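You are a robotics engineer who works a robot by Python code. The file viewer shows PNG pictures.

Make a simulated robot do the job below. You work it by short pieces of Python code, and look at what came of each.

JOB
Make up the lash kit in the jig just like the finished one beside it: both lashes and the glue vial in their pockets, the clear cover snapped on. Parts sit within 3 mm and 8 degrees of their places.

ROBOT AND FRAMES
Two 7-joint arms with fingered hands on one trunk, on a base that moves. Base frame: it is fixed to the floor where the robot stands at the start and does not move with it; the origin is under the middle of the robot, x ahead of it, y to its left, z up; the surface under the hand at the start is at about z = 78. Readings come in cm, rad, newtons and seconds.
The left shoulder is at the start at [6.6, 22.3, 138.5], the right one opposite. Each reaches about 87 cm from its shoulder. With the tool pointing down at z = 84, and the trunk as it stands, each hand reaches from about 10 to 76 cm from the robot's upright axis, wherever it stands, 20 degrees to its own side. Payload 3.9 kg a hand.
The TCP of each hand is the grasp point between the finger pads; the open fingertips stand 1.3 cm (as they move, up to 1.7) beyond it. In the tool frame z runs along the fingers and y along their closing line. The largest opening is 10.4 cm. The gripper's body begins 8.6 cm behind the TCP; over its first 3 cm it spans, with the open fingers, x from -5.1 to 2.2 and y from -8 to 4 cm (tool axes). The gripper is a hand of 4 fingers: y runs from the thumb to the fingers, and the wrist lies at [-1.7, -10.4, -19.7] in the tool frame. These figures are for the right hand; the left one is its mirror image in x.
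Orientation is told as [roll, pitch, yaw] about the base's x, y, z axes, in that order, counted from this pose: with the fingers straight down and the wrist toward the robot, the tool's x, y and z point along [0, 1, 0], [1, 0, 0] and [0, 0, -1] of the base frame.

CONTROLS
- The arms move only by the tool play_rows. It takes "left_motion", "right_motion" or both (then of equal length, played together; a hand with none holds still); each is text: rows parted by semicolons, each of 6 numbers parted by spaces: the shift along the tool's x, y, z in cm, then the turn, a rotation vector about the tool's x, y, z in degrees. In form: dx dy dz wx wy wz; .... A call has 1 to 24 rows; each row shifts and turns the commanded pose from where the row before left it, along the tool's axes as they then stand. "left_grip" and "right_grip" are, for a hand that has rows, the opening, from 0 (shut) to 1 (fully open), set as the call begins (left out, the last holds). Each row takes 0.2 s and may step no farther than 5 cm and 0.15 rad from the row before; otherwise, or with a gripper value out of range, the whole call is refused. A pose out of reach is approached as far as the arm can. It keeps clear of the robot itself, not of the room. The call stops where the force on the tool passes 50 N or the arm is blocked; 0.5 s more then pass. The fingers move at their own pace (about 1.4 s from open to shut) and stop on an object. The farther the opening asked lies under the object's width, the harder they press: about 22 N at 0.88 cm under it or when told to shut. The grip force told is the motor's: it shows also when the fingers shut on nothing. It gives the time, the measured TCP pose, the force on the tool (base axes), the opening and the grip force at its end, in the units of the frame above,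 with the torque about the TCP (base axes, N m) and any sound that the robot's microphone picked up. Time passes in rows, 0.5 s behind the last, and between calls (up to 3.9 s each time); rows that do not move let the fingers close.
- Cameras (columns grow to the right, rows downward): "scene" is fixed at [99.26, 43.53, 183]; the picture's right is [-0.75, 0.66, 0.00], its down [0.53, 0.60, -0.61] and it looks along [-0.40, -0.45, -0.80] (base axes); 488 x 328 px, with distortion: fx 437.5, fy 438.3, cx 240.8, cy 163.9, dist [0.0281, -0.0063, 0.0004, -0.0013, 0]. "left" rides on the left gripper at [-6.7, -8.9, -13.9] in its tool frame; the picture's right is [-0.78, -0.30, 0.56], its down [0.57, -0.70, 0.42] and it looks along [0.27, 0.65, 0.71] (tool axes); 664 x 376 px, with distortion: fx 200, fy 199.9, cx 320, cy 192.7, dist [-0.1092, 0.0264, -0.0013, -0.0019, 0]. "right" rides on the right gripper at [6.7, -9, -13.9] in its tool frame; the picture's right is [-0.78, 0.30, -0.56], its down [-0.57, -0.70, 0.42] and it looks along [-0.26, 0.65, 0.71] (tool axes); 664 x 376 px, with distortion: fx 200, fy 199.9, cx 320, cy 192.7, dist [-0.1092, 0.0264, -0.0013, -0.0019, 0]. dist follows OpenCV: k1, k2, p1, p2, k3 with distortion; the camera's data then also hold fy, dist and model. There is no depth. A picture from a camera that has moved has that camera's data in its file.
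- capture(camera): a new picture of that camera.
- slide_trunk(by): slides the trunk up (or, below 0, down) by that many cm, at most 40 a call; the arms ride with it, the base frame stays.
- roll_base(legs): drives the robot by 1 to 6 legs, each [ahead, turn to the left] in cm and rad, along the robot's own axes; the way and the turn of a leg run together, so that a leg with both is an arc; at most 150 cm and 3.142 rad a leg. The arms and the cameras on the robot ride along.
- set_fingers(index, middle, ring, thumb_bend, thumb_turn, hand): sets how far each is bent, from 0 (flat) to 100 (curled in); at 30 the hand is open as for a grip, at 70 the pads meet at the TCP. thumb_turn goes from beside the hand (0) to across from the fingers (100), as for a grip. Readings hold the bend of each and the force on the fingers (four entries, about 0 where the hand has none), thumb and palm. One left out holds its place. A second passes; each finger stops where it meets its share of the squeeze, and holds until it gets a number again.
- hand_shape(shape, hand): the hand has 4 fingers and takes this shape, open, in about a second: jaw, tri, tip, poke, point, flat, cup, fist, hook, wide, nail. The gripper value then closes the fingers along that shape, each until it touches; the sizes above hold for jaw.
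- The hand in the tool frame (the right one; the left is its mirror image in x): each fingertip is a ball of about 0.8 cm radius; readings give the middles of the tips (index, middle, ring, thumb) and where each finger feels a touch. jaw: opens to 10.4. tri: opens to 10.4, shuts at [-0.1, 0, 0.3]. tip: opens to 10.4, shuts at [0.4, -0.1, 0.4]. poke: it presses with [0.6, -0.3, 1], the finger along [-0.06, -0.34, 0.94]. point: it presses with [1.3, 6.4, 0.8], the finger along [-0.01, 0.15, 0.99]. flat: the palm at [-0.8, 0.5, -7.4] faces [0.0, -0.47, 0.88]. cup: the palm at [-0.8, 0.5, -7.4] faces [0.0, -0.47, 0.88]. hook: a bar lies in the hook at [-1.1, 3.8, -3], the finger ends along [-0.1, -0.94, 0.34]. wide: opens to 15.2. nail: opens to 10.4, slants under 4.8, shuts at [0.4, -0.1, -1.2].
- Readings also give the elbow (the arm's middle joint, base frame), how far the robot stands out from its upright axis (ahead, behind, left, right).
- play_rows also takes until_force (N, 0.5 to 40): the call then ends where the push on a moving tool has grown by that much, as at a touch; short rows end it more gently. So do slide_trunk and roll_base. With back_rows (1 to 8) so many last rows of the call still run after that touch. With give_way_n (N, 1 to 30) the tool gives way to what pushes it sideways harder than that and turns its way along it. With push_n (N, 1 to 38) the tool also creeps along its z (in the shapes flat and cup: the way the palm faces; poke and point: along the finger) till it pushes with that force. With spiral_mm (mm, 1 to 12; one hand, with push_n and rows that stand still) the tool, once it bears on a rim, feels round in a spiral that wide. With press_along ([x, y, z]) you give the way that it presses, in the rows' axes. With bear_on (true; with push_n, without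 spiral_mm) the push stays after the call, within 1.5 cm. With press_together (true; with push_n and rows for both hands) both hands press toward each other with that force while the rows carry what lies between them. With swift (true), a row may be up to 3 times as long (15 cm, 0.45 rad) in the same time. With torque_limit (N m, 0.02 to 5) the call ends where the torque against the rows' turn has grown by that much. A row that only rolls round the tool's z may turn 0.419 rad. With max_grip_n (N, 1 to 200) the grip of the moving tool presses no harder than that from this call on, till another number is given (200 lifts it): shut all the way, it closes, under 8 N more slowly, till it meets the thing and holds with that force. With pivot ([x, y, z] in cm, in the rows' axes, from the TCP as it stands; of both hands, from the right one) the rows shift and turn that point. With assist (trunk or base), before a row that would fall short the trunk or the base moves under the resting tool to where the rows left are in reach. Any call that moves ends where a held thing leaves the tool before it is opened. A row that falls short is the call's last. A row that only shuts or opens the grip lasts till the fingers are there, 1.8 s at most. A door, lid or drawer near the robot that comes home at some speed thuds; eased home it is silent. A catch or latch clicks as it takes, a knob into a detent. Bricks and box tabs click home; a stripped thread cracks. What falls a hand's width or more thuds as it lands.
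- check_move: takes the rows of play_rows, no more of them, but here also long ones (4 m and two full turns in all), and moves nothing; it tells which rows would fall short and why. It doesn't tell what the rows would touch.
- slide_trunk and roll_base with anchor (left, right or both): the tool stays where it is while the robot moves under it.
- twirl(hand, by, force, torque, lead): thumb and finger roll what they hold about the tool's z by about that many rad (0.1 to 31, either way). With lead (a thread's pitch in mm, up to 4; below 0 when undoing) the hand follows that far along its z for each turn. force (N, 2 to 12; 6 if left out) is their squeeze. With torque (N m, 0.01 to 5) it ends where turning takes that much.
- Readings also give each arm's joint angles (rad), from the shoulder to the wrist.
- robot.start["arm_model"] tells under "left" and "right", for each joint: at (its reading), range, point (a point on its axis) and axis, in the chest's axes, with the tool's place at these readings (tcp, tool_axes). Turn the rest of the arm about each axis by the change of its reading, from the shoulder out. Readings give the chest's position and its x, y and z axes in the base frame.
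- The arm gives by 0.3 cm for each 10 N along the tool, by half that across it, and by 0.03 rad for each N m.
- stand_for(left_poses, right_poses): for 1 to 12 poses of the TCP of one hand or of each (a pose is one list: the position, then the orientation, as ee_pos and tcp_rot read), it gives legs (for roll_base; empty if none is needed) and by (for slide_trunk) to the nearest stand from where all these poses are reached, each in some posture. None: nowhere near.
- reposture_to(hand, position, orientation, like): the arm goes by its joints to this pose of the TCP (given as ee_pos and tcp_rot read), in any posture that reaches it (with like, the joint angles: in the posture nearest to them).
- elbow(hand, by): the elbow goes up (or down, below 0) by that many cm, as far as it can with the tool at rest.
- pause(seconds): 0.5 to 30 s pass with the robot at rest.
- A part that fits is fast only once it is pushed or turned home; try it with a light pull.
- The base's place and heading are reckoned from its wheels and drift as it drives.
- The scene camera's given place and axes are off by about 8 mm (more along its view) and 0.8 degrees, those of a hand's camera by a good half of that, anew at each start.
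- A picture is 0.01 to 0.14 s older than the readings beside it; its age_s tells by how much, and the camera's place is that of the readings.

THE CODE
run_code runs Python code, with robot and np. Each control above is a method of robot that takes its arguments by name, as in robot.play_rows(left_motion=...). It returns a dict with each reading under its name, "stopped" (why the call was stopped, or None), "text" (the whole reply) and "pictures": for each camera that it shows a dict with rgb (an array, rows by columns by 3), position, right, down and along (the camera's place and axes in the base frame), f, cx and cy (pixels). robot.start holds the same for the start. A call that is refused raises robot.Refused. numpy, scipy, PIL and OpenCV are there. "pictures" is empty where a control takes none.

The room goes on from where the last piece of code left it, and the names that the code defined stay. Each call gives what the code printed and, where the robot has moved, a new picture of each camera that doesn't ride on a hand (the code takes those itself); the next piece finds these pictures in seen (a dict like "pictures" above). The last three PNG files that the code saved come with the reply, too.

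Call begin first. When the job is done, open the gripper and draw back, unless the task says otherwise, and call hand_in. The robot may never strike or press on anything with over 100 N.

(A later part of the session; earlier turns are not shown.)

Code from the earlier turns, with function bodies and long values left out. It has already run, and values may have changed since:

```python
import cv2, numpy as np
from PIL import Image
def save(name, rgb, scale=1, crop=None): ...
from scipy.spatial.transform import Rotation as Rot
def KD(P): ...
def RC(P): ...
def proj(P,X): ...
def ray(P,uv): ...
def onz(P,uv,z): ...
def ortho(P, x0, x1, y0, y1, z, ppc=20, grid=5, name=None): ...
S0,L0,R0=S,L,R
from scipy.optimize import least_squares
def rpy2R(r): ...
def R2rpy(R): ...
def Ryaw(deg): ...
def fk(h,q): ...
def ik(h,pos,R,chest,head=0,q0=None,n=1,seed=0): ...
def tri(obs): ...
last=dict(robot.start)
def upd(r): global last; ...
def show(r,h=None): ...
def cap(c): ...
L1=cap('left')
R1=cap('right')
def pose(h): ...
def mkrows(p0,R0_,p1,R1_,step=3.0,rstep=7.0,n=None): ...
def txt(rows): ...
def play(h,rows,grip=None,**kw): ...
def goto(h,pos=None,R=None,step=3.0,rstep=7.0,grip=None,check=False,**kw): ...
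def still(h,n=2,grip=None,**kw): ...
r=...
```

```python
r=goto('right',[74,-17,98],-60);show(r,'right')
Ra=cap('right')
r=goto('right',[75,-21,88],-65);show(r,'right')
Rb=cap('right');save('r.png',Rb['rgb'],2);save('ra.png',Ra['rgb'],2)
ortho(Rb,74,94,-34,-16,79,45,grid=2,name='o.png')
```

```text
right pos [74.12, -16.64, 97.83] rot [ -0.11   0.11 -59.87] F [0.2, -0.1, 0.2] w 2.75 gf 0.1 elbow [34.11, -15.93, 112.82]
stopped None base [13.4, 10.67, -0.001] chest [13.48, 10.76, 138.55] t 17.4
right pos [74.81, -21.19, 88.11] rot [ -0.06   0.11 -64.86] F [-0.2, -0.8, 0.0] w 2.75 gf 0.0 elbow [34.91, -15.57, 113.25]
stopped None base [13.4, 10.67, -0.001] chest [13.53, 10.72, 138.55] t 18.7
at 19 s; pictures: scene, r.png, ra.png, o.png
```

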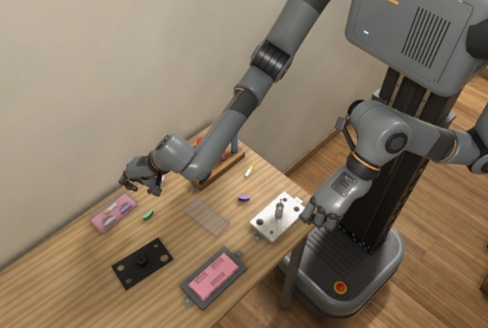

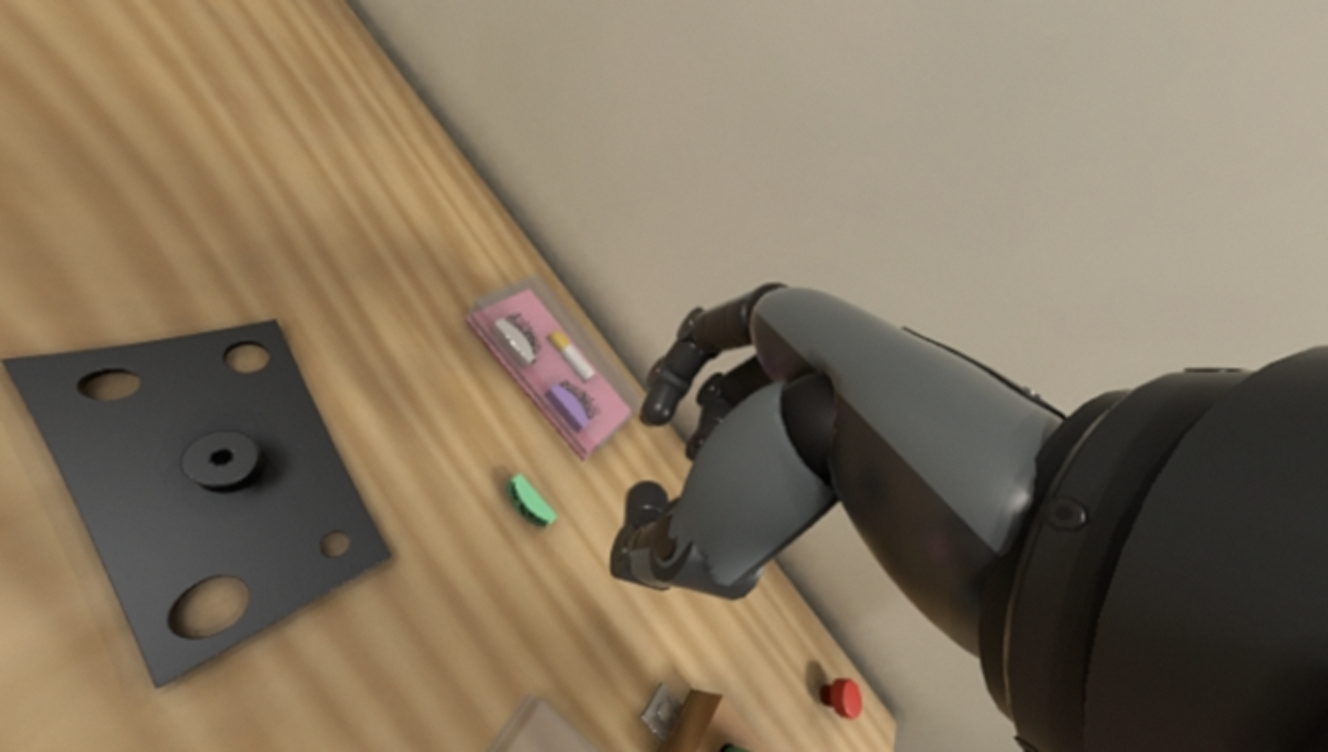

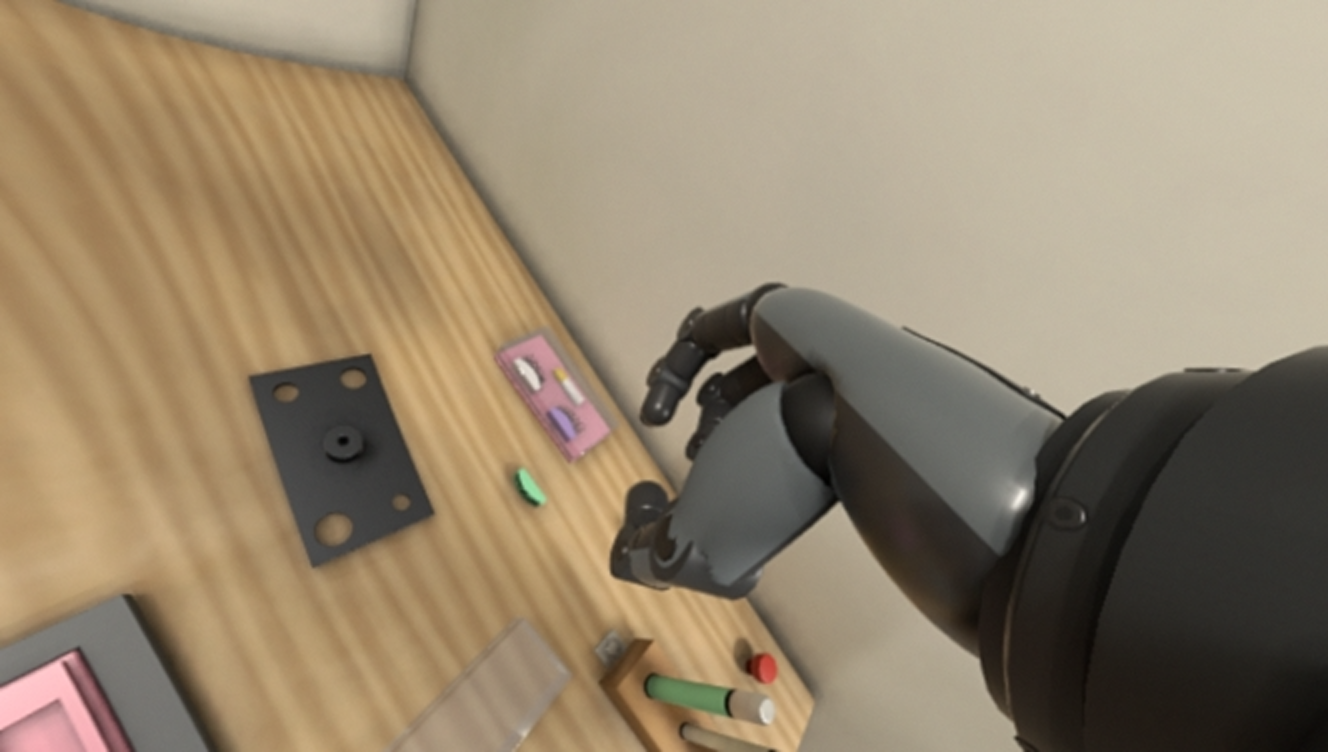

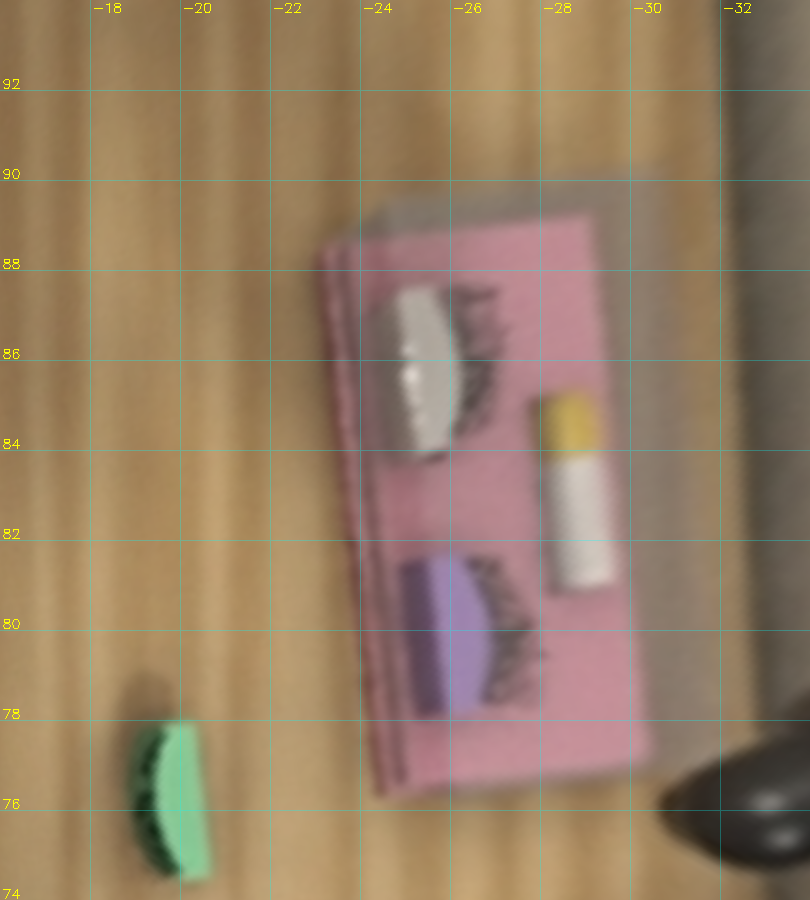

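```python
VR=[Ra,Rb]
def view(h,p,R,store,**kw):
    r=goto(h,p,R,**kw);P=cap(h);P['pose']=pose(h);store.append(P);show(r,h);return P
view('right',[77,-13,90],-35,VR)
view('right',[77,-8,90],0,VR)
r=upd(robot.slide_trunk(by=-10,anchor='both'));show(r)
view('right',[76,-3,88],45,VR)
view('right',[74,3,88],90,VR)
save('a.png',VR[3]['rgb'],2);save('b.png',VR[4]['rgb'],2);save('c.png',VR[5]['rgb'],2)
```

```text
right pos [77.15, -13.02, 89.95] rot [ -0.17  -0.23 -35.12] F [0.4, 0.0, 0.1] w 2.75 gf 0.1 elbow [34.06, -16.58, 113.16]
stopped None base [13.4, 10.67, -0.001] chest [13.52, 10.78, 138.55] t 20.0
right pos [77.04, -8.27, 90.0] rot [ 0.06 -0.17  0.06] F [-0.5, -0.7, -0.2] w 2.75 gf 0.1 elbow [33.39, -20.43, 114.0]
stopped None base [13.4, 10.67, -0.001] chest [13.51, 10.72, 138.65] t 21.6
left pos [56.17, 21.12, 106.61] rot [-0.06  0.06  0.17] F [0.4, 0.1, 0.2] w 2.73 gf 0.0 elbow [25.09, 31.42, 99.61]
right pos [77.13, -8.31, 90.03] rot [ 0.06 -0.17 -0.06] F [-0.6, -0.2, -0.1] w 2.75 gf 0.0 elbow [34.3, -22.17, 105.03]
stopped None base [13.4, 10.67, -0.001] chest [13.51, 10.78, 128.5] t 23.8
right pos [75.99, -3.11, 88.12] rot [ 0.11 -0.29 44.81] F [0.1, 0.0, 0.6] w 2.75 gf 0.0 elbow [37.1, -24.87, 108.2]
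stopped None base [13.4, 10.67, -0.001] chest [13.52, 10.79, 128.5] t 25.7
right pos [74.08, 3.25, 88.0] rot [ 0.11  0.17 90.36] F [-0.1, 0.4, -0.2] w 2.75 gf 0.0 elbow [43.26, -20.14, 111.56]
stopped None base [13.4, 10.67, -0.001] chest [13.53, 10.82, 128.5] t 27.6
at 28 s; pictures: scene, a.png, b.png, c.png
```

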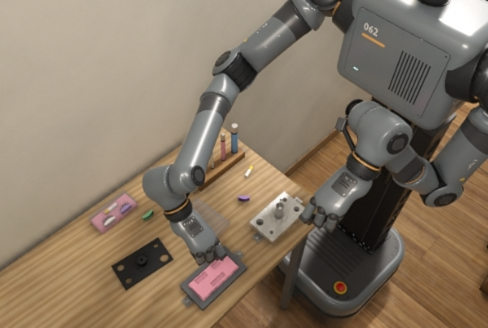

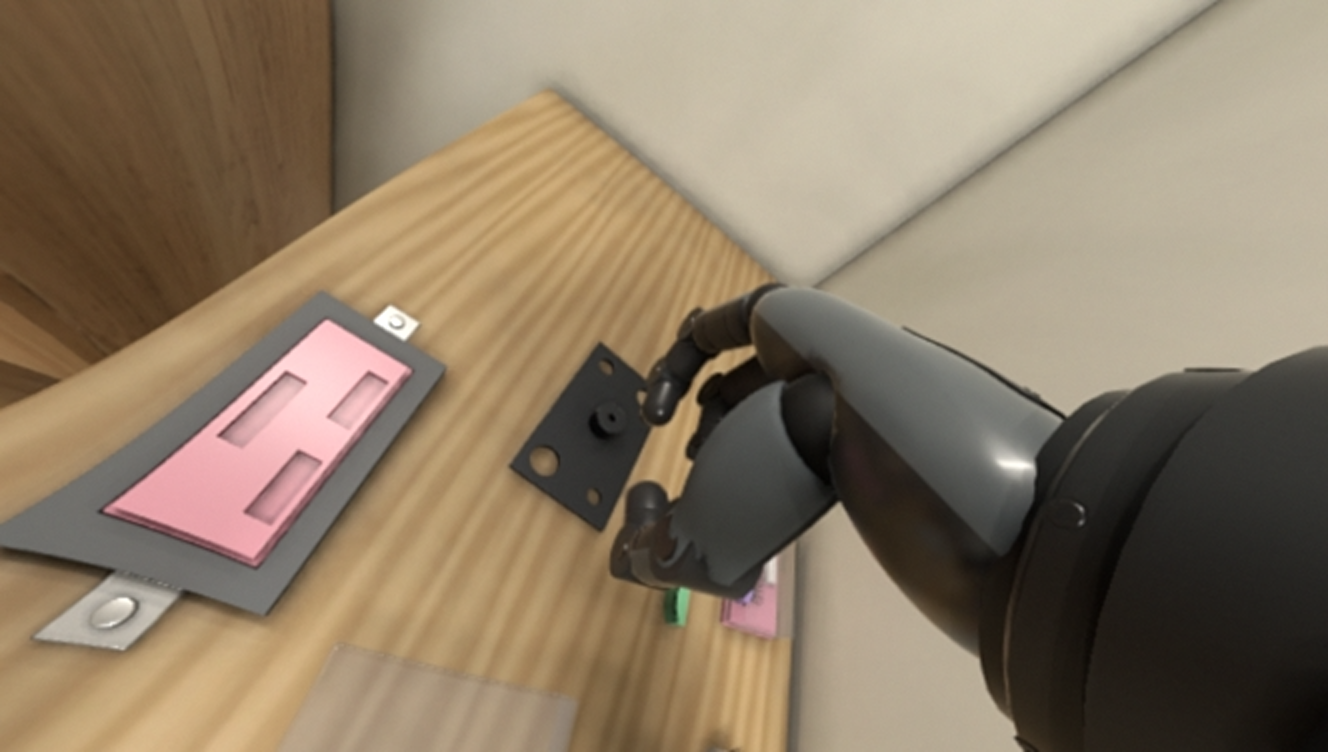

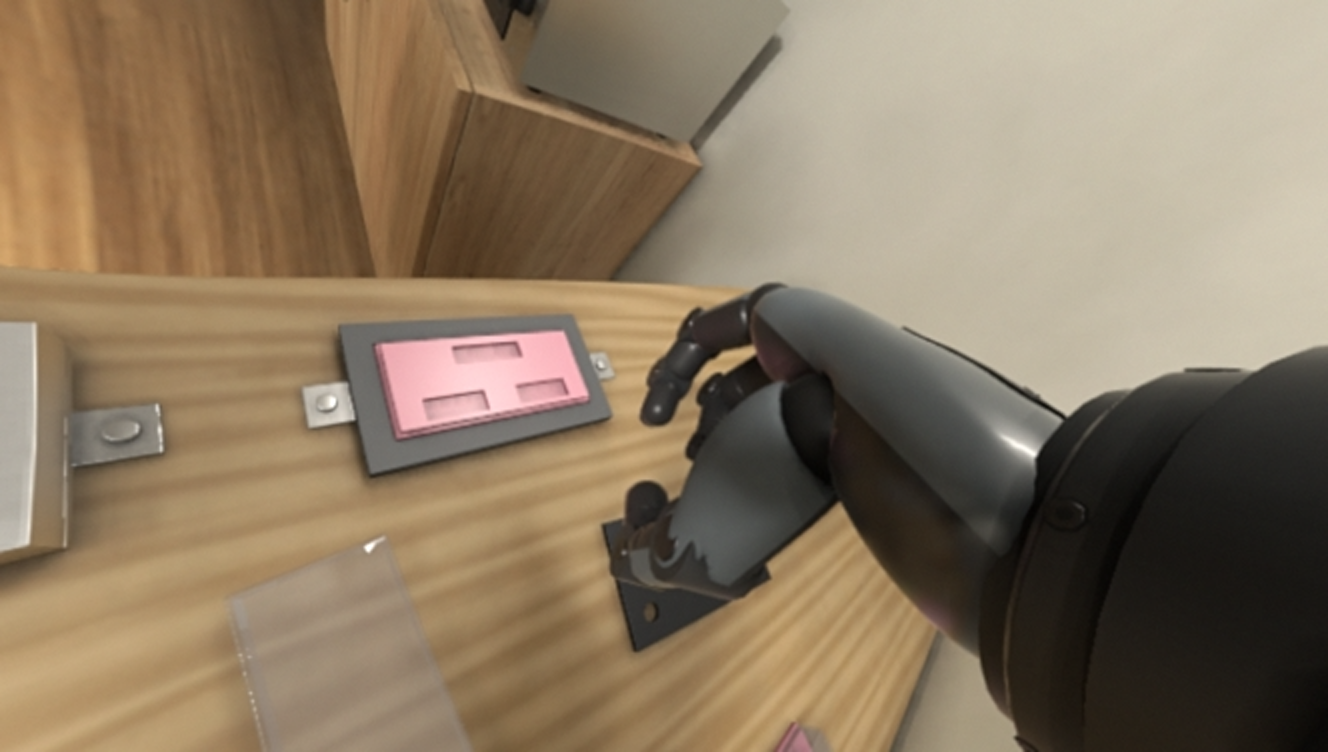

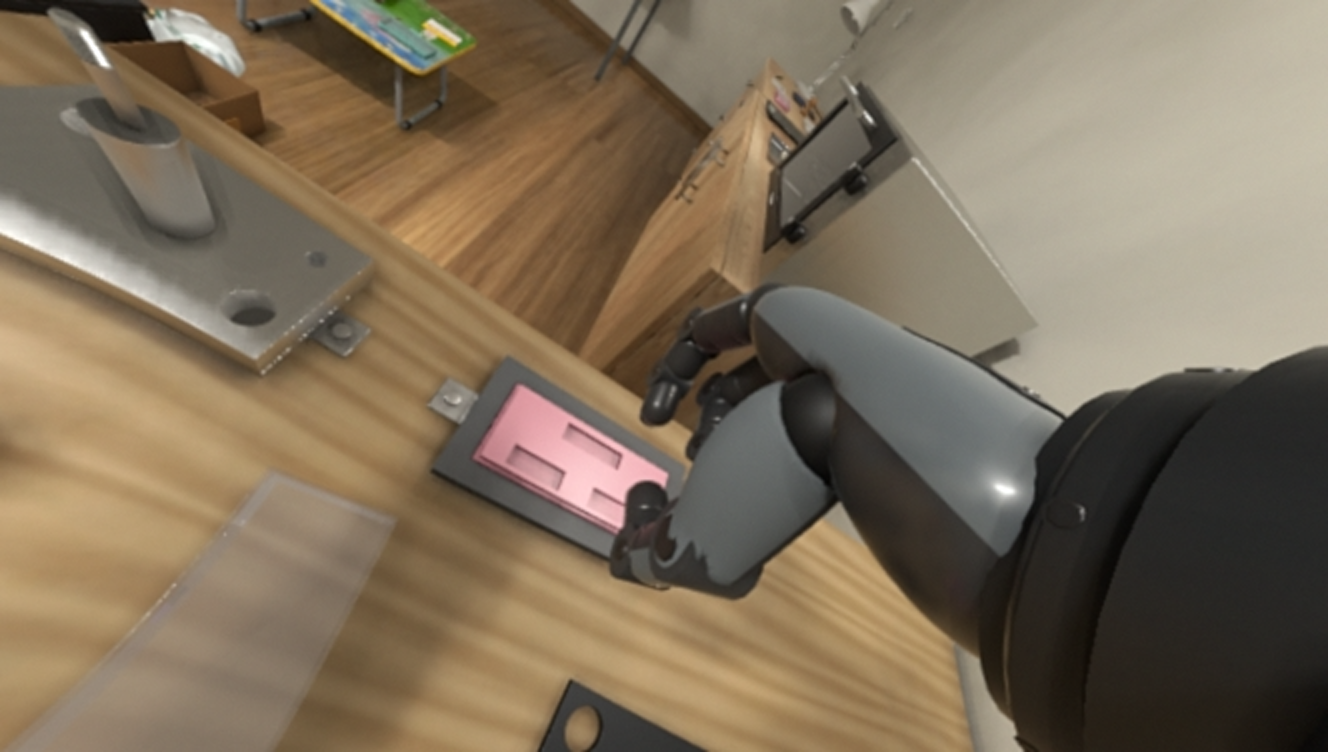

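```python
view('right',[77,4,85],70,VR)
view('right',[78,-2,86],20,VR)
view('right',[72,-5,94],rpy2R(np.radians([0,-25,10])),VR)
view('right',[70,-6,92],rpy2R(np.radians([20,0,0])),VR)
view('right',[68,-12,88],0,VR)
def sheet(name,ims,cols=2):
    h=max(i.shape[0] for i in ims);w=max(i.shape[1] for i in ims)
    rows=(len(ims)+cols-1)//cols;o=np.zeros((rows*h,cols*w,3),np.uint8)
    for k,i in enumerate(ims):
        o[(k//cols)*h:(k//cols)*h+i.shape[0],(k%cols)*w:(k%cols)*w+i.shape[1]]=i
    Image.fromarray(o).save(name)
sheet('a.png',[P['rgb'] for P in VR[6:]],2)
sheet('b.png',[ortho(P,64,86,-1,14,79.5,20,grid=2) for P in VR[2:]],5)
save('c.png',VR[-1]['rgb'],2)
```

```text
right pos [76.81, 3.99, 84.77] rot [ 0.06  0.23 69.73] F [-0.8, 0.1, 0.6] w 2.75 gf 0.1 elbow [42.62, -19.3, 110.14]
stopped None base [13.4, 10.67, -0.001] chest [13.52, 10.8, 128.5] t 28.6
right pos [78.06, -1.94, 86.16] rot [ 0.57 -0.11 19.94] F [0.7, -0.1, 0.0] w 2.75 gf 0.1 elbow [36.61, -21.06, 105.8]
stopped None base [13.4, 10.67, -0.001] chest [13.48, 10.79, 128.52] t 30.5
right pos [72.08, -5.19, 93.77] rot [ -0.4  -24.81  10.54] F [-0.6, 0.2, 0.0] w 2.75 gf 0.0 elbow [23.03, -22.86, 101.94]
stopped None base [13.4, 10.67, -0.001] chest [13.68, 10.84, 128.51] t 31.8
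right pos [69.91, -5.88, 92.22] rot [19.94 -0.23  0.06] F [0.3, 0.0, 0.0] w 2.75 gf 0.1 elbow [26.59, -24.19, 103.05]
stopped None base [13.4, 10.67, -0.001] chest [13.46, 10.76, 128.44] t 33.3
right pos [67.96, -12.09, 88.02] rot [-0.06  0.29 -0.52] F [-1.0, 0.7, -0.1] w 2.75 gf 0.2 elbow [25.26, -26.04, 103.93]
stopped None base [13.4, 10.67, -0.001] chest [13.46, 10.75, 128.44] t 34.3
at 34 s; pictures: scene, a.png, b.png, c.png
```

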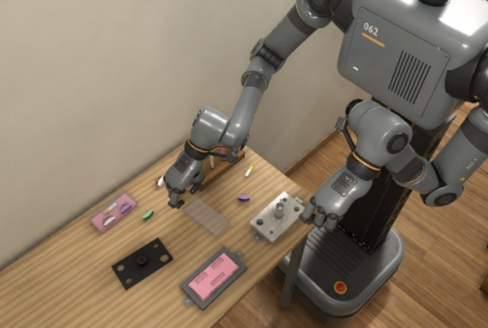

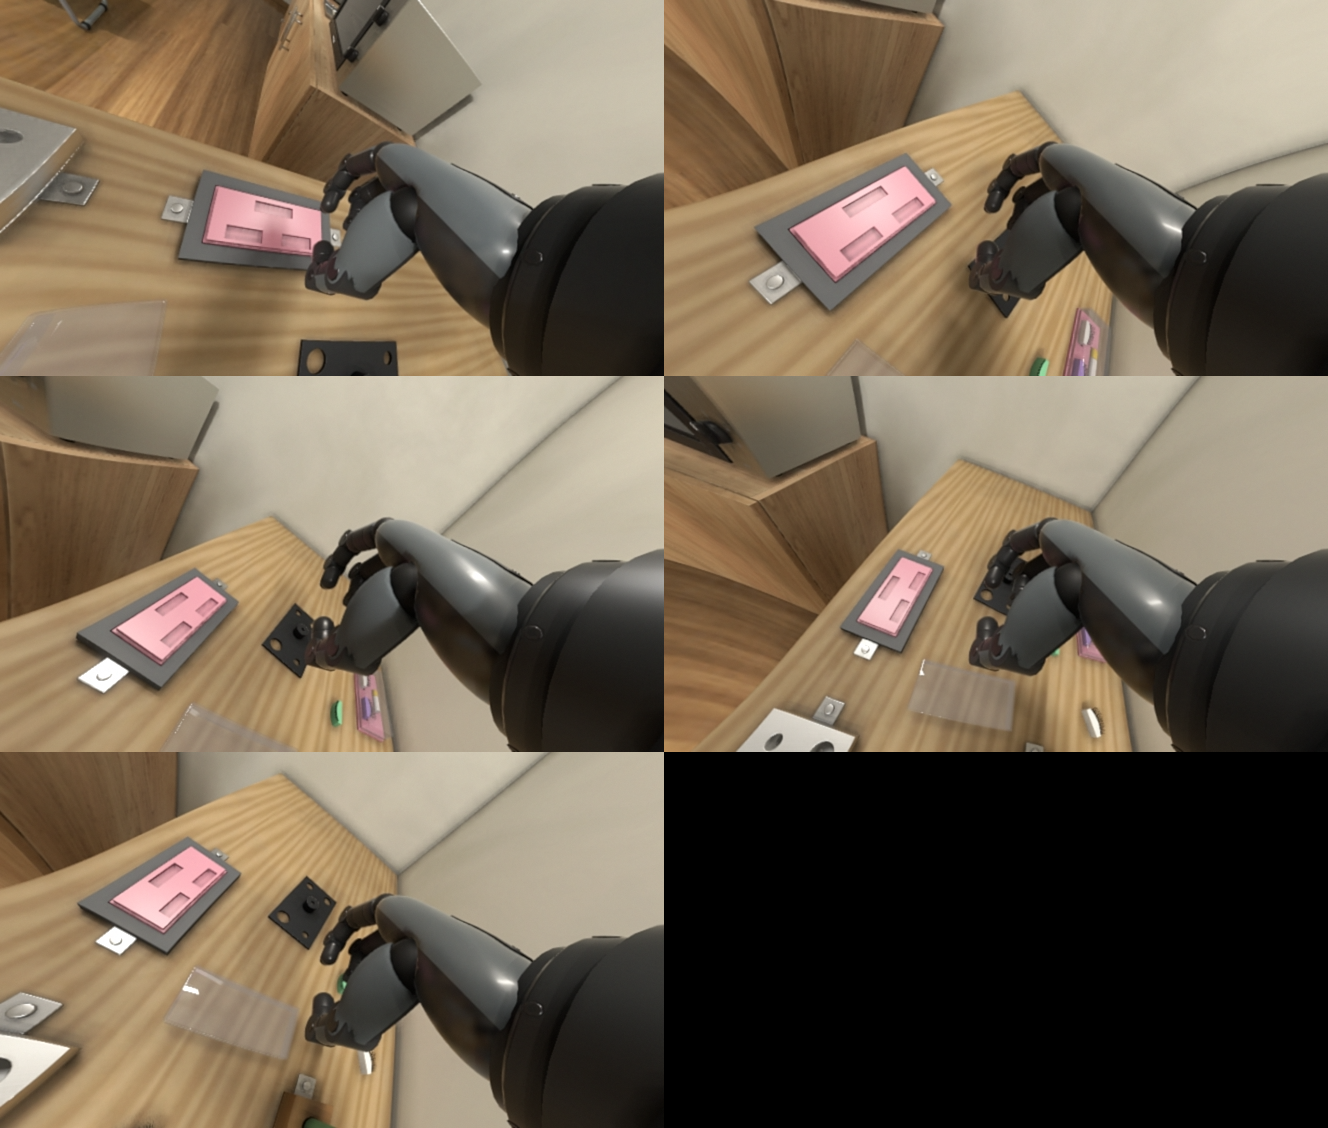

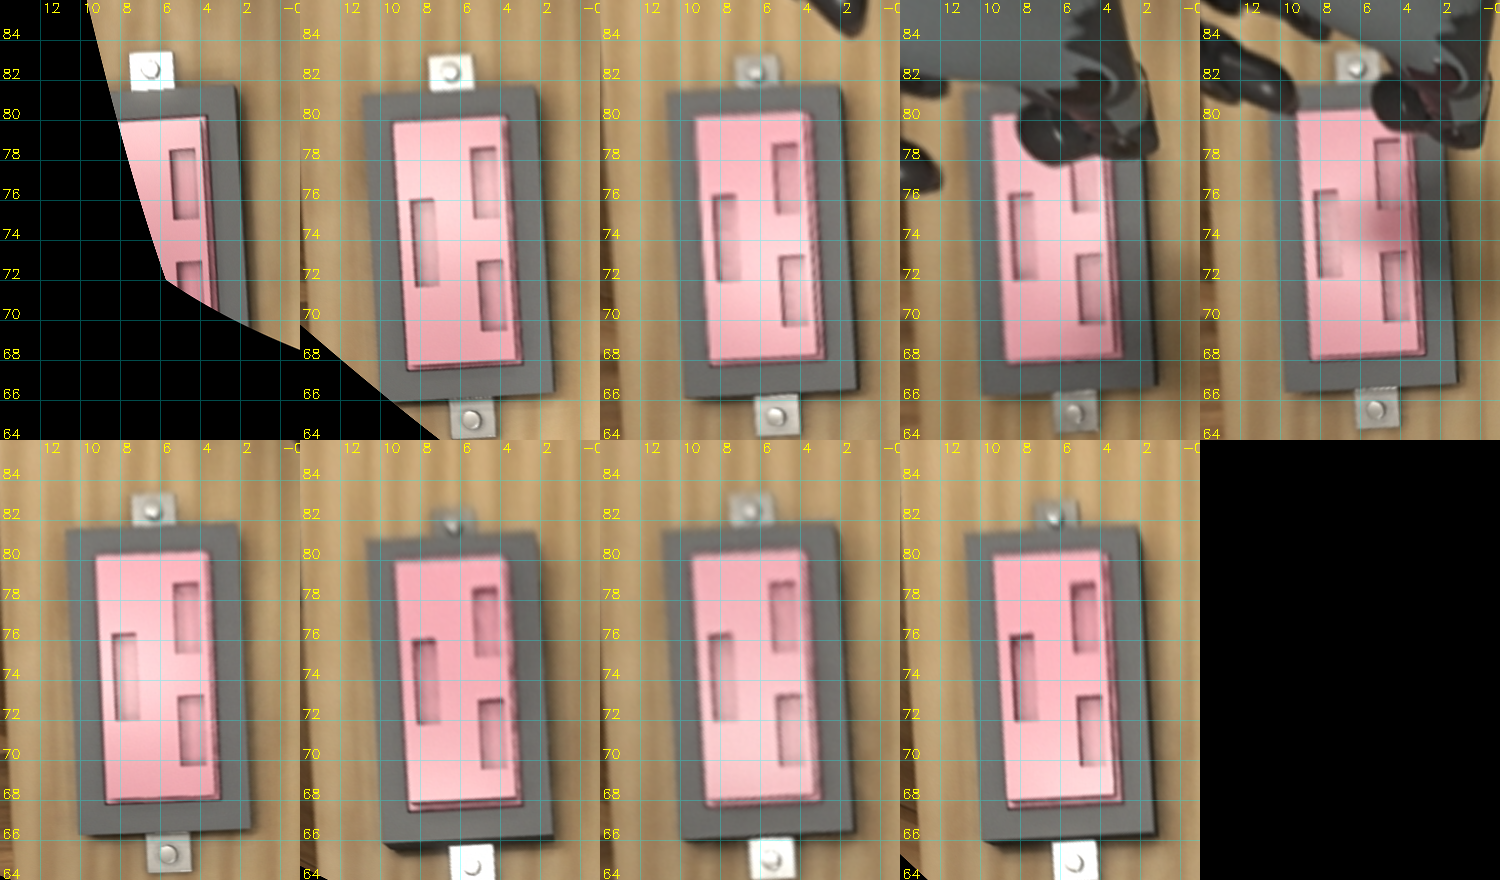

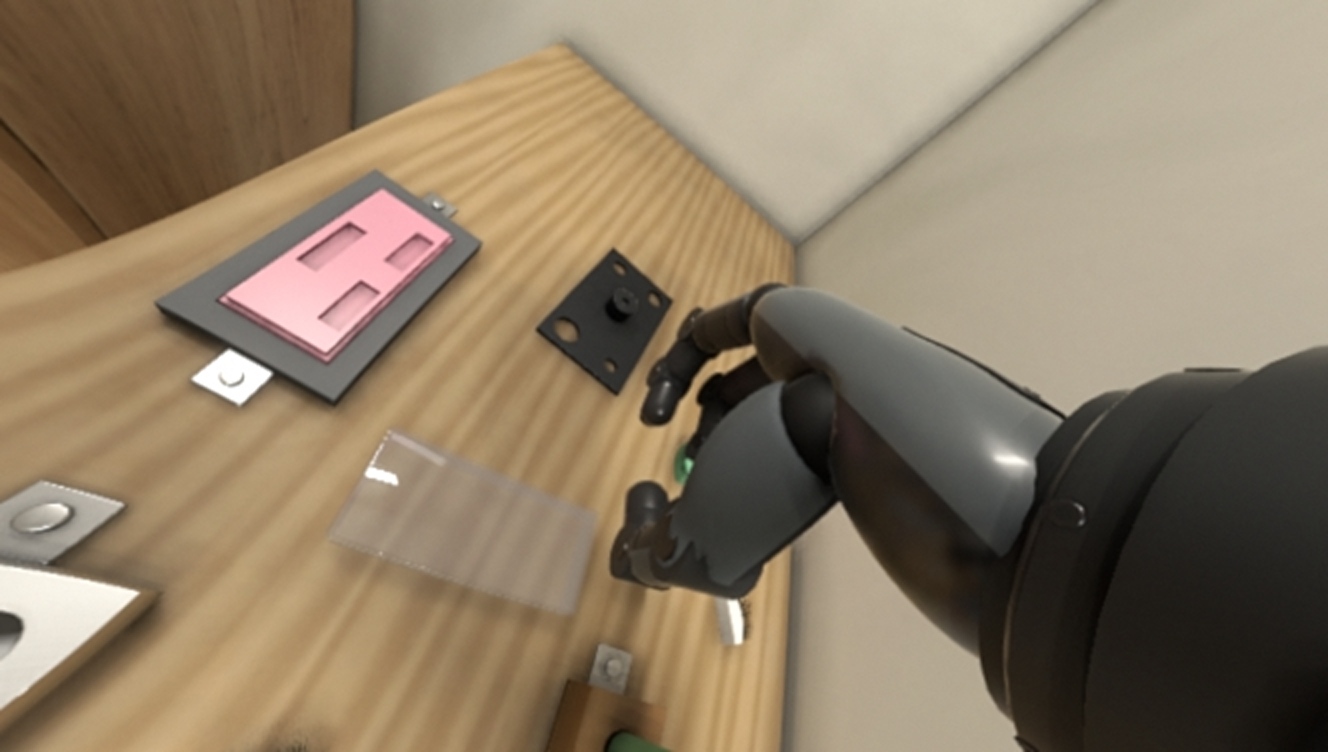

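```python
from scipy.ndimage import map_coordinates, gaussian_filter1d
def corr(P,m):
    # m: 3 shift (camera axes), 3 rotvec (deg, camera axes)
    Rc=RC(P);Q=dict(P)
    Q['position']=np.array(P['position'])+Rc.T@m[:3]
    R2=Rot.from_rotvec(np.radians(m[3:6])).as_matrix().T@Rc
    Q['right'],Q['down'],Q['along']=R2
    return Q
handpoly={'right':np.array([[318,170],[345,148],[385,137],[460,160],[530,195],[664,165],[664,376],[490,376],[470,325],[415,255],[380,305],[300,298],[300,260],[308,235],[315,215]],np.int32)}
handpoly['left']=np.array([[640-x,y] for x,y in handpoly['right']],np.int32);handpoly['left'][5]=[0,165];handpoly['left'][6]=[0,376]
def hmask(h):
    m=np.zeros((376,664),np.uint8);cv2.fillPoly(m,[handpoly[h]],1);return cv2.dilate(m,np.ones((7,7),np.uint8))
HM={h:hmask(h) for h in handpoly}
G0=dict(tx=74.2,ty=6.25,tt=2.4,tz=79.5, va0=-2.2,va1=2.2,vb0=0.9,vb1=2.1, fa0=1.1,fa1=4.55,fb0=-2.3,fb1=-1.1, na0=-4.55,na1=-1.1,nb0=-2.3,nb1=-1.1,
 ja0=-7.75,ja1=7.5,jb0=-4.3,jb1=4.3,jz=79.0, ta0=-6.1,ta1=6.1,tb0=-2.85,tb1=2.85, px=85.0,py=-8.9,pt=-4.5,pz=78.1,pa=6.9,pb=3.95)
def rects(G):
    T=(G['tx'],G['ty'],G['tt'])
    o=[]
    for k in 'vfn': o.append((k,T,G['tz'],G[k+'a0'],G[k+'a1'],G[k+'b0'],G[k+'b1'],+1,False))
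    o.append(('j',T,G['jz'],G['ja0'],G['ja1'],G['jb0'],G['jb1'],+1,True))
    o.append(('t',T,G['tz'],G['ta0'],G['ta1'],G['tb0'],G['tb1'],-1,True))
    o.append(('p',(G['px'],G['py'],G['pt']),G['pz'],-G['pa'],G['pa'],-G['pb'],G['pb'],+1,True))
    return o
def edges(G):
    E=[]
    for k,T,z,a0,a1,b0,b1,pol,far in rects(G):
        c,s=np.cos(np.radians(T[2])),np.sin(np.radians(T[2]));u=np.array([c,s,0]);v=np.array([-s,c,0]);o=np.array([T[0],T[1],z])
        for (p,q,n) in [((a0,b0),(a0,b1),-u),((a1,b0),(a1,b1),u),((a0,b0),(a1,b0),-v),((a0,b1),(a1,b1),v)]:
            E.append((k,o+p[0]*u+p[1]*v,o+q[0]*u+q[1]*v,n,pol,far))
    return E
def measure(V,h,m,G,rng):
    obs=[]
    for vi,P in enumerate(V):
        Q=corr(P,m);g=P['rgb'][...,0].astype(float)
        for ei,(k,p,q,n,pol,far) in enumerate(edges(G)):
            if far and np.dot(Q['position']-p,n)>0.5: continue
            Ln=np.linalg.norm(q-p);d=(q-p)/Ln
            ns=1 if Ln<2 else (3 if Ln<5 else 4)
            for f in ([.5] if ns==1 else np.linspace(.2,.8,ns)):
                if k=='j' and ei%4<2 and .3<f<.7: continue
                c=p+(q-p)*f;ts=np.arange(-rng-.1,rng+.1,.02)
                X=c+ts[:,None,None]*n+np.linspace(-.3,.3,7)[None,:,None]*d
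                uv=proj(Q,X)
                if uv.min()<3 or uv[...,0].max()>660 or uv[...,1].max()>372: continue
                if HM[h][uv[...,1].astype(int),uv[...,0].astype(int)].any(): continue
                pr=map_coordinates(g,[uv[...,1],uv[...,0]],order=3 if False else 1).mean(1)
                dg=gaussian_filter1d(pr,2.5,order=1)*pol;dg[:5]=0;dg[-5:]=0
                i=dg.argmax()
                if dg[i]<0.7 or i<6 or i>len(ts)-7: continue
                t=ts[i]+.02*0.5*(dg[i-1]-dg[i+1])/(dg[i-1]-2*dg[i]+dg[i+1])
                obs.append((vi,ei,proj(Q,c+t*n)))
    return obs
def resid(V,m,G,obs):
    E=edges(G);out=np.zeros(len(obs));vi=np.array([o[0] for o in obs]);ei=np.array([o[1] for o in obs]);uv=np.array([o[2] for o in obs])
    Pp=np.array([e[1] for e in E]);Nn=np.array([e[3] for e in E])
    for i in np.unique(vi):
        Q=corr(V[i],m);s=vi==i;v=ray(Q,uv[s]);p=Pp[ei[s]]
        X=Q['position']+v*((p[:,2]-Q['position'][2])/v[:,2])[:,None]
        out[s]=((X-p)*Nn[ei[s]]).sum(1)
    return out
def fit(V,h,m,G,free,rngs=(.5,.35,.2,.15),fitm=True):
    for rng in rngs:
        obs=measure(V,h,m,G,rng)
        def un(x):
            g=dict(G);g.update(zip(free,x[6:]));return (x[:6] if fitm else m),g
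        x0=np.r_[m,[G[k] for k in free]]
        def f(x):
            mm,g=un(x);return np.r_[resid(V,mm,g,obs)/.05,x[:3]/.4,x[3:6]/.45,(x[6:]-x0[6:])/3]
        r=least_squares(f,x0,loss='soft_l1');m,G=un(r.x);e=resid(V,m,G,obs)
        print(rng,len(obs),'med',np.median(abs(e)).round(3),'m',m)
    vi=np.array([o[0] for o in obs]);print('per view',[round(float(np.median(abs(e[vi==i]))),3) for i in np.unique(vi)])
    return m,G,r
ortho(VR[0],76,94,-16,-2,78.1,30,grid=2,name='a.png')
mR,G,rr=fit(VR,'right',np.zeros(6),G0,[k for k in G0 if k not in('tx','ty')])
print({k:round(float(v),2) for k,v in G.items()})
print(np.sqrt(np.diag(np.linalg.inv(rr.jac.T@rr.jac)))[:8])
def draw(im,pts,x1,y1,ppc,col=(0,255,0)):
    q=np.array([[(y1-p[1])*ppc-.5,(x1-p[0])*ppc-.5] for p in pts]);cv2.polylines(im,[np.round(q*16).astype(np.int32)],False,col,1,cv2.LINE_AA,4)
ims=[]
for P in VR[3:]:
    im=ortho(corr(P,mR),65,83,0,12,G['tz'],30,grid=0)
    for e in edges(G):
        if e[0] in 'vfnt': draw(im,[e[1],e[2]],83,12,30)
    ims.append(im)
sheet('b.png',ims,4)
```

```text
0.5 332 med 0.047 m [-0.25 -0.41  0.09 -0.66  0.41 -0.05]
0.35 341 med 0.047 m [-0.23 -0.43  0.1  -0.68  0.38 -0.02]
0.2 341 med 0.047 m [-0.23 -0.43  0.1  -0.69  0.37 -0.02]
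0.15 336 med 0.044 m [-0.23 -0.46  0.1  -0.72  0.36 -0.04]
per view [0.012, 0.029, 0.044, 0.033, 0.03, 0.085, 0.052, 0.062, 0.02, 0.033, 0.084]
{'tx': 74.2, 'ty': 6.25, 'tt': 2.48, 'tz': 79.39, 'va0': -2.12, 'va1': 2.35, 'vb0': 1.0, 'vb1': 2.27, 'fa0': 1.11, 'fa1': 4.69, 'fb0': -2.19, 'fb1': -0.86, 'na0': -4.49, 'na1': -0.94, 'nb0': -2.21, 'nb1': -0.88, 'ja0': -8.18, 'ja1': 8.0, 'jb0': -4.67, 'jb1': 4.57, 'jz': 78.83, 'ta0': -6.08, 'ta1': 6.19, 'tb0': -2.85, 'tb1': 2.82, 'px': 85.07, 'py': -9.2, 'pt': -5.43, 'pz': 78.15, 'pa': 6.78, 'pb': 4.06}
[0.06 0.06 0.04 0.09 0.12 0.09 0.16 0.05]
at 34 s; pictures: a.png, b.png
```

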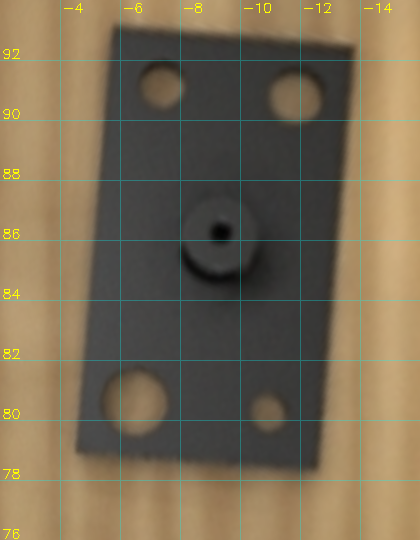

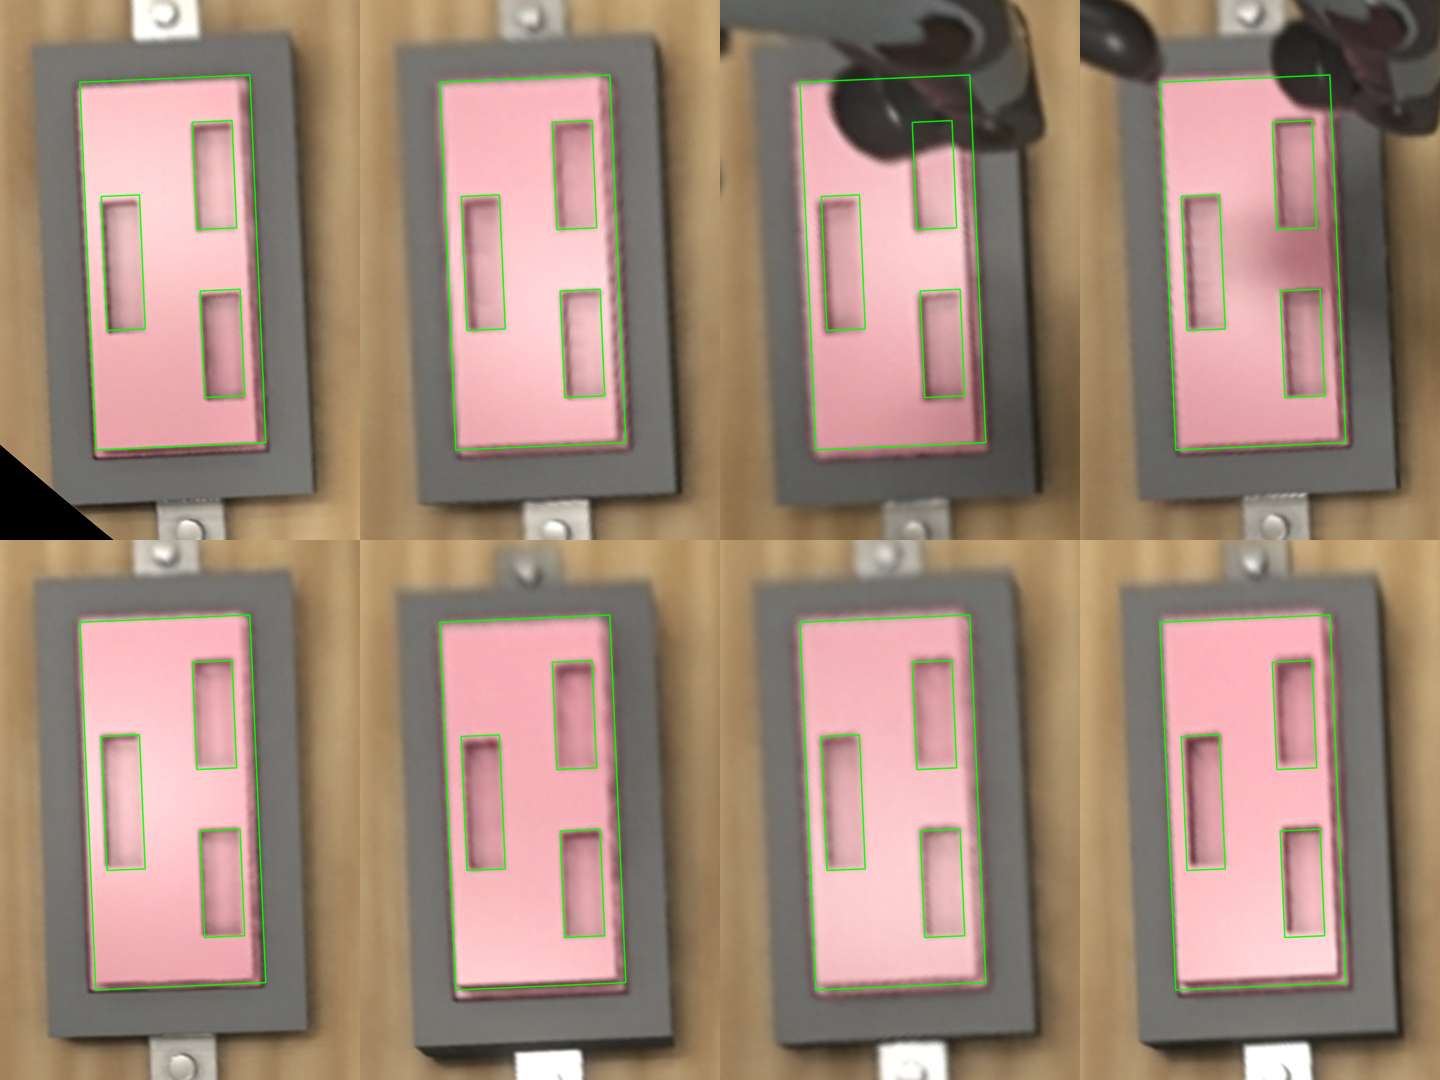

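```python
MM={'right':mR,'left':np.zeros(6)}
def ccap(h):
    P=cap(h);P['pose']=pose(h);P['tips']=np.array(last[h+'_fingertips']);return P
def C(P,h): return corr(P,MM[h])
def tipsw(h):
    p,R=pose(h);return p+np.array(last[h+'_fingertips'])@R.T
def zoom(P,h,center,half=50,sc=6,pts=(),lines=(),circ=()):
    Q=C(P,h);c=proj(Q,center).round().astype(int);x0=int(np.clip(c[0]-half,0,664-2*half));y0=int(np.clip(c[1]-half,0,376-2*half))
    im=cv2.resize(np.ascontiguousarray(P['rgb'][y0:y0+2*half,x0:x0+2*half]),None,fx=sc,fy=sc,interpolation=cv2.INTER_CUBIC)
    f=lambda X:((proj(Q,X)-[x0,y0]+.5)*sc-.5)
    for X in pts: cv2.circle(im,tuple(f(X).round().astype(int)),2,(255,0,0),-1)
    for X,rad in circ:
        d=np.array(X)-Q['position'];d/=np.linalg.norm(d);a=np.cross(d,[0,0,1.]);a/=np.linalg.norm(a);b=np.cross(d,a);t=np.linspace(0,2*np.pi,40)[:,None]
        cv2.polylines(im,[np.round(f(X+rad*(np.cos(t)*a+np.sin(t)*b))*16).astype(np.int32)],False,(255,255,0),1,cv2.LINE_AA,4)
    for Ls in lines: cv2.polylines(im,[np.round(f(np.array(Ls))*16).astype(np.int32)],False,(0,255,0),1,cv2.LINE_AA,4)
    return im
goto('right',[74,-12,86],-45);view('right',[74,-12,80],-45,VR)
p,R=pose('right')
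r=goto('right',p+[0,0,-3.5],R,step=.2,until_force=2.5);show(r,'right');print(r['text'])
P=ccap('right');T=tipsw('right');print(T)
Image.fromarray(zoom(P,'right',pose('right')[0],circ=[(T[0],.8),(T[3],.8)],sc=8)).save('a.png')
r=goto('right',pose('right')[0]+[0,0,5]);show(r,'right')
```

```text
right pos [73.93, -12.39, 79.73] rot [  0.17   0.06 -44.75] F [-1.0, 0.0, -0.3] w 2.75 gf 0.0 elbow [32.13, -16.34, 102.16]
stopped None base [13.4, 10.67, -0.001] chest [13.47, 10.74, 128.43] t 37.3
STOPPED stopped in row 15 (right hand): the force on the tool changed by as much as was asked; the commanded pose now lies on the row's line, as far along as the tool got
right pos [73.69, -12.1, 77.58] rot [  0.23  -0.06 -44.75] F [1.3, 0.7, 1.8] w 2.64 gf 0.1 elbow [32.54, -15.9, 102.2]
stopped stopped in row 15 (right hand): the force on the tool changed by as much as was asked; the commanded pose now lies on the row's line, as far along as the tool got base [13.4, 10.67, -0.001] chest [13.43, 10.77, 128.42] t 40.8
time_s: 40.8
left_ee_pos: [56.08, 21.24, 106.51]
left_tcp_rot: [-0.001, 0.001, 0.003]
left_wrist_force: [0.2, -0.8, 0.3]
left_wrist_torque: [-0.02, 0.0, 0.02]
left_width: 2.73
left_gripper_force: 0.2
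left_shape: nail
left_bend: [71.0, 93.0, 95.0, 50.0, 100.0]
left_finger forces: [0.0, 0.0, 0.0, 0.1, 0.0, 0.0]
left_fingertips: [[-0.84, 1.91, -1.2], [1.11, -0.28, -4.58], [3.02, -0.74, -5.44], [-0.17, -2.17, -1.31]]
left_joint angles: [0.07, 0.0, -0.59, 2.417, -0.34, -1.908, 0.414]
left_elbow: [24.88, 31.64, 99.99]
right_ee_pos: [73.69, -12.1, 77.58]
right_tcp_rot: [0.004, -0.001, -0.781]
right_wrist_force: [1.3, 0.7, 1.8]
right_wrist_torque: [0.04, -0.03, 0.0]
right_width: 2.64
right_gripper_force: 0.1
right_shape: nail
right_bend: [71.0, 93.0, 95.0, 50.0, 100.0]
right_finger forces: [1.9, 0.0, 0.1, 0.0, 0.1, 0.0]
right_fingertips: [[0.89, 1.97, -1.24], [-1.08, -0.31, -4.49], [-3.01, -0.71, -5.43], [0.06, -2.18, -1.24]]
right_touch: [[1.18, 1.64, -0.43], -, -, -]
right_joint angles: [0.307, 0.216, -0.487, 1.229, -0.311, -1.236, 1.412]
right_elbow: [32.54, -15.9, 102.2]
right joints allow a turn about the tool's z of: [1.047, -2.443]
trunk travel left (down, up): [-73.8, 20.2]
robot x, y, heading: [13.4, 10.67, -0.001]
stands out: [66.2, 23.9, 28.9, 34.0]
chest position: [13.43, 10.77, 128.42]
chest axes: [[1.0, 0.0014, 0.0001], [-0.0014, 1.0, -0.0001], [-0.0001, 0.0001, 1.0]]
stopped in row 15 (right hand): the force on the tool changed by as much as was asked; the commanded pose now lies on the row's line, as far along as the tool got
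[[ 75.71 -12.86  78.83]
 [ 72.69 -12.66  82.07]
 [ 71.05 -13.75  83.  ]
 [ 72.18 -10.53  78.82]]
right pos [73.94, -12.13, 82.52] rot [  0.23   0.06 -44.75] F [0.4, -0.3, -0.3] w 2.64 gf 0.1 elbow [32.38, -15.9, 102.09]
stopped None base [13.4, 10.67, -0.001] chest [13.47, 10.76, 128.42] t 41.7
at 42 s; pictures: scene, a.png
```

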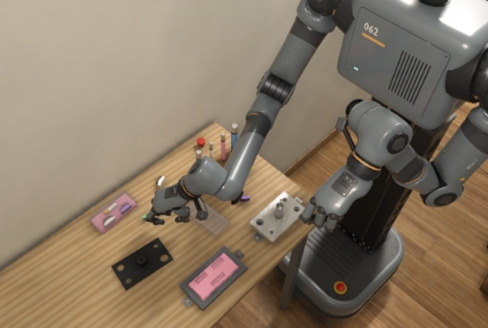

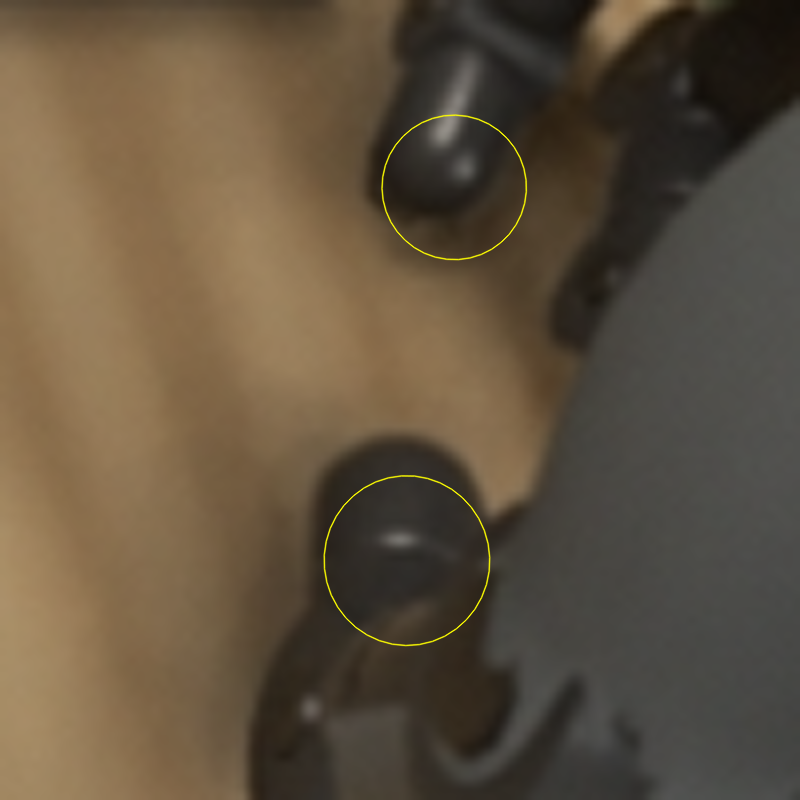

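```python
goto('right',[72,-4,90],20)
ims=[]
for g in [0.0,0.2,0.6,1.0]:
    r=still('right',6,grip=g);P=ccap('right');T=tipsw('right');print(g,r['right_fingertips'][0],r['right_fingertips'][3],r['right_width'],r['right_gripper_force'])
    ims.append(zoom(P,'right',pose('right')[0],half=80,circ=[(T[0],.8),(T[3],.8)],sc=4))
sheet('a.png',ims,2)
r=still('right',6,grip=.25)
PL=ccap('left');T=tipsw('left')
TR=tipsw('right')
sheet('b.png',[zoom(PL,'left',pose('left')[0],half=50,circ=[(T[0],.8),(T[3],.8)],sc=6),zoom(PL,'left',pose('right')[0],half=50,circ=[(TR[0],.8),(TR[3],.8)],sc=6)])
```

```text
0.0 [0.69, 0.09, -1.35] [-0.12, -0.5, -1.43] 0.0 21.9
0.2 [0.84, 1.63, -1.2] [0.08, -1.94, -1.29] 2.03 0.0
0.6 [0.94, 3.78, -0.18] [0.05, -3.99, -0.28] 6.21 0.0
1.0 [1.15, 5.73, 0.36] [-0.05, -5.98, 0.11] 9.94 0.1
at 57 s; pictures: scene, a.png, b.png
```

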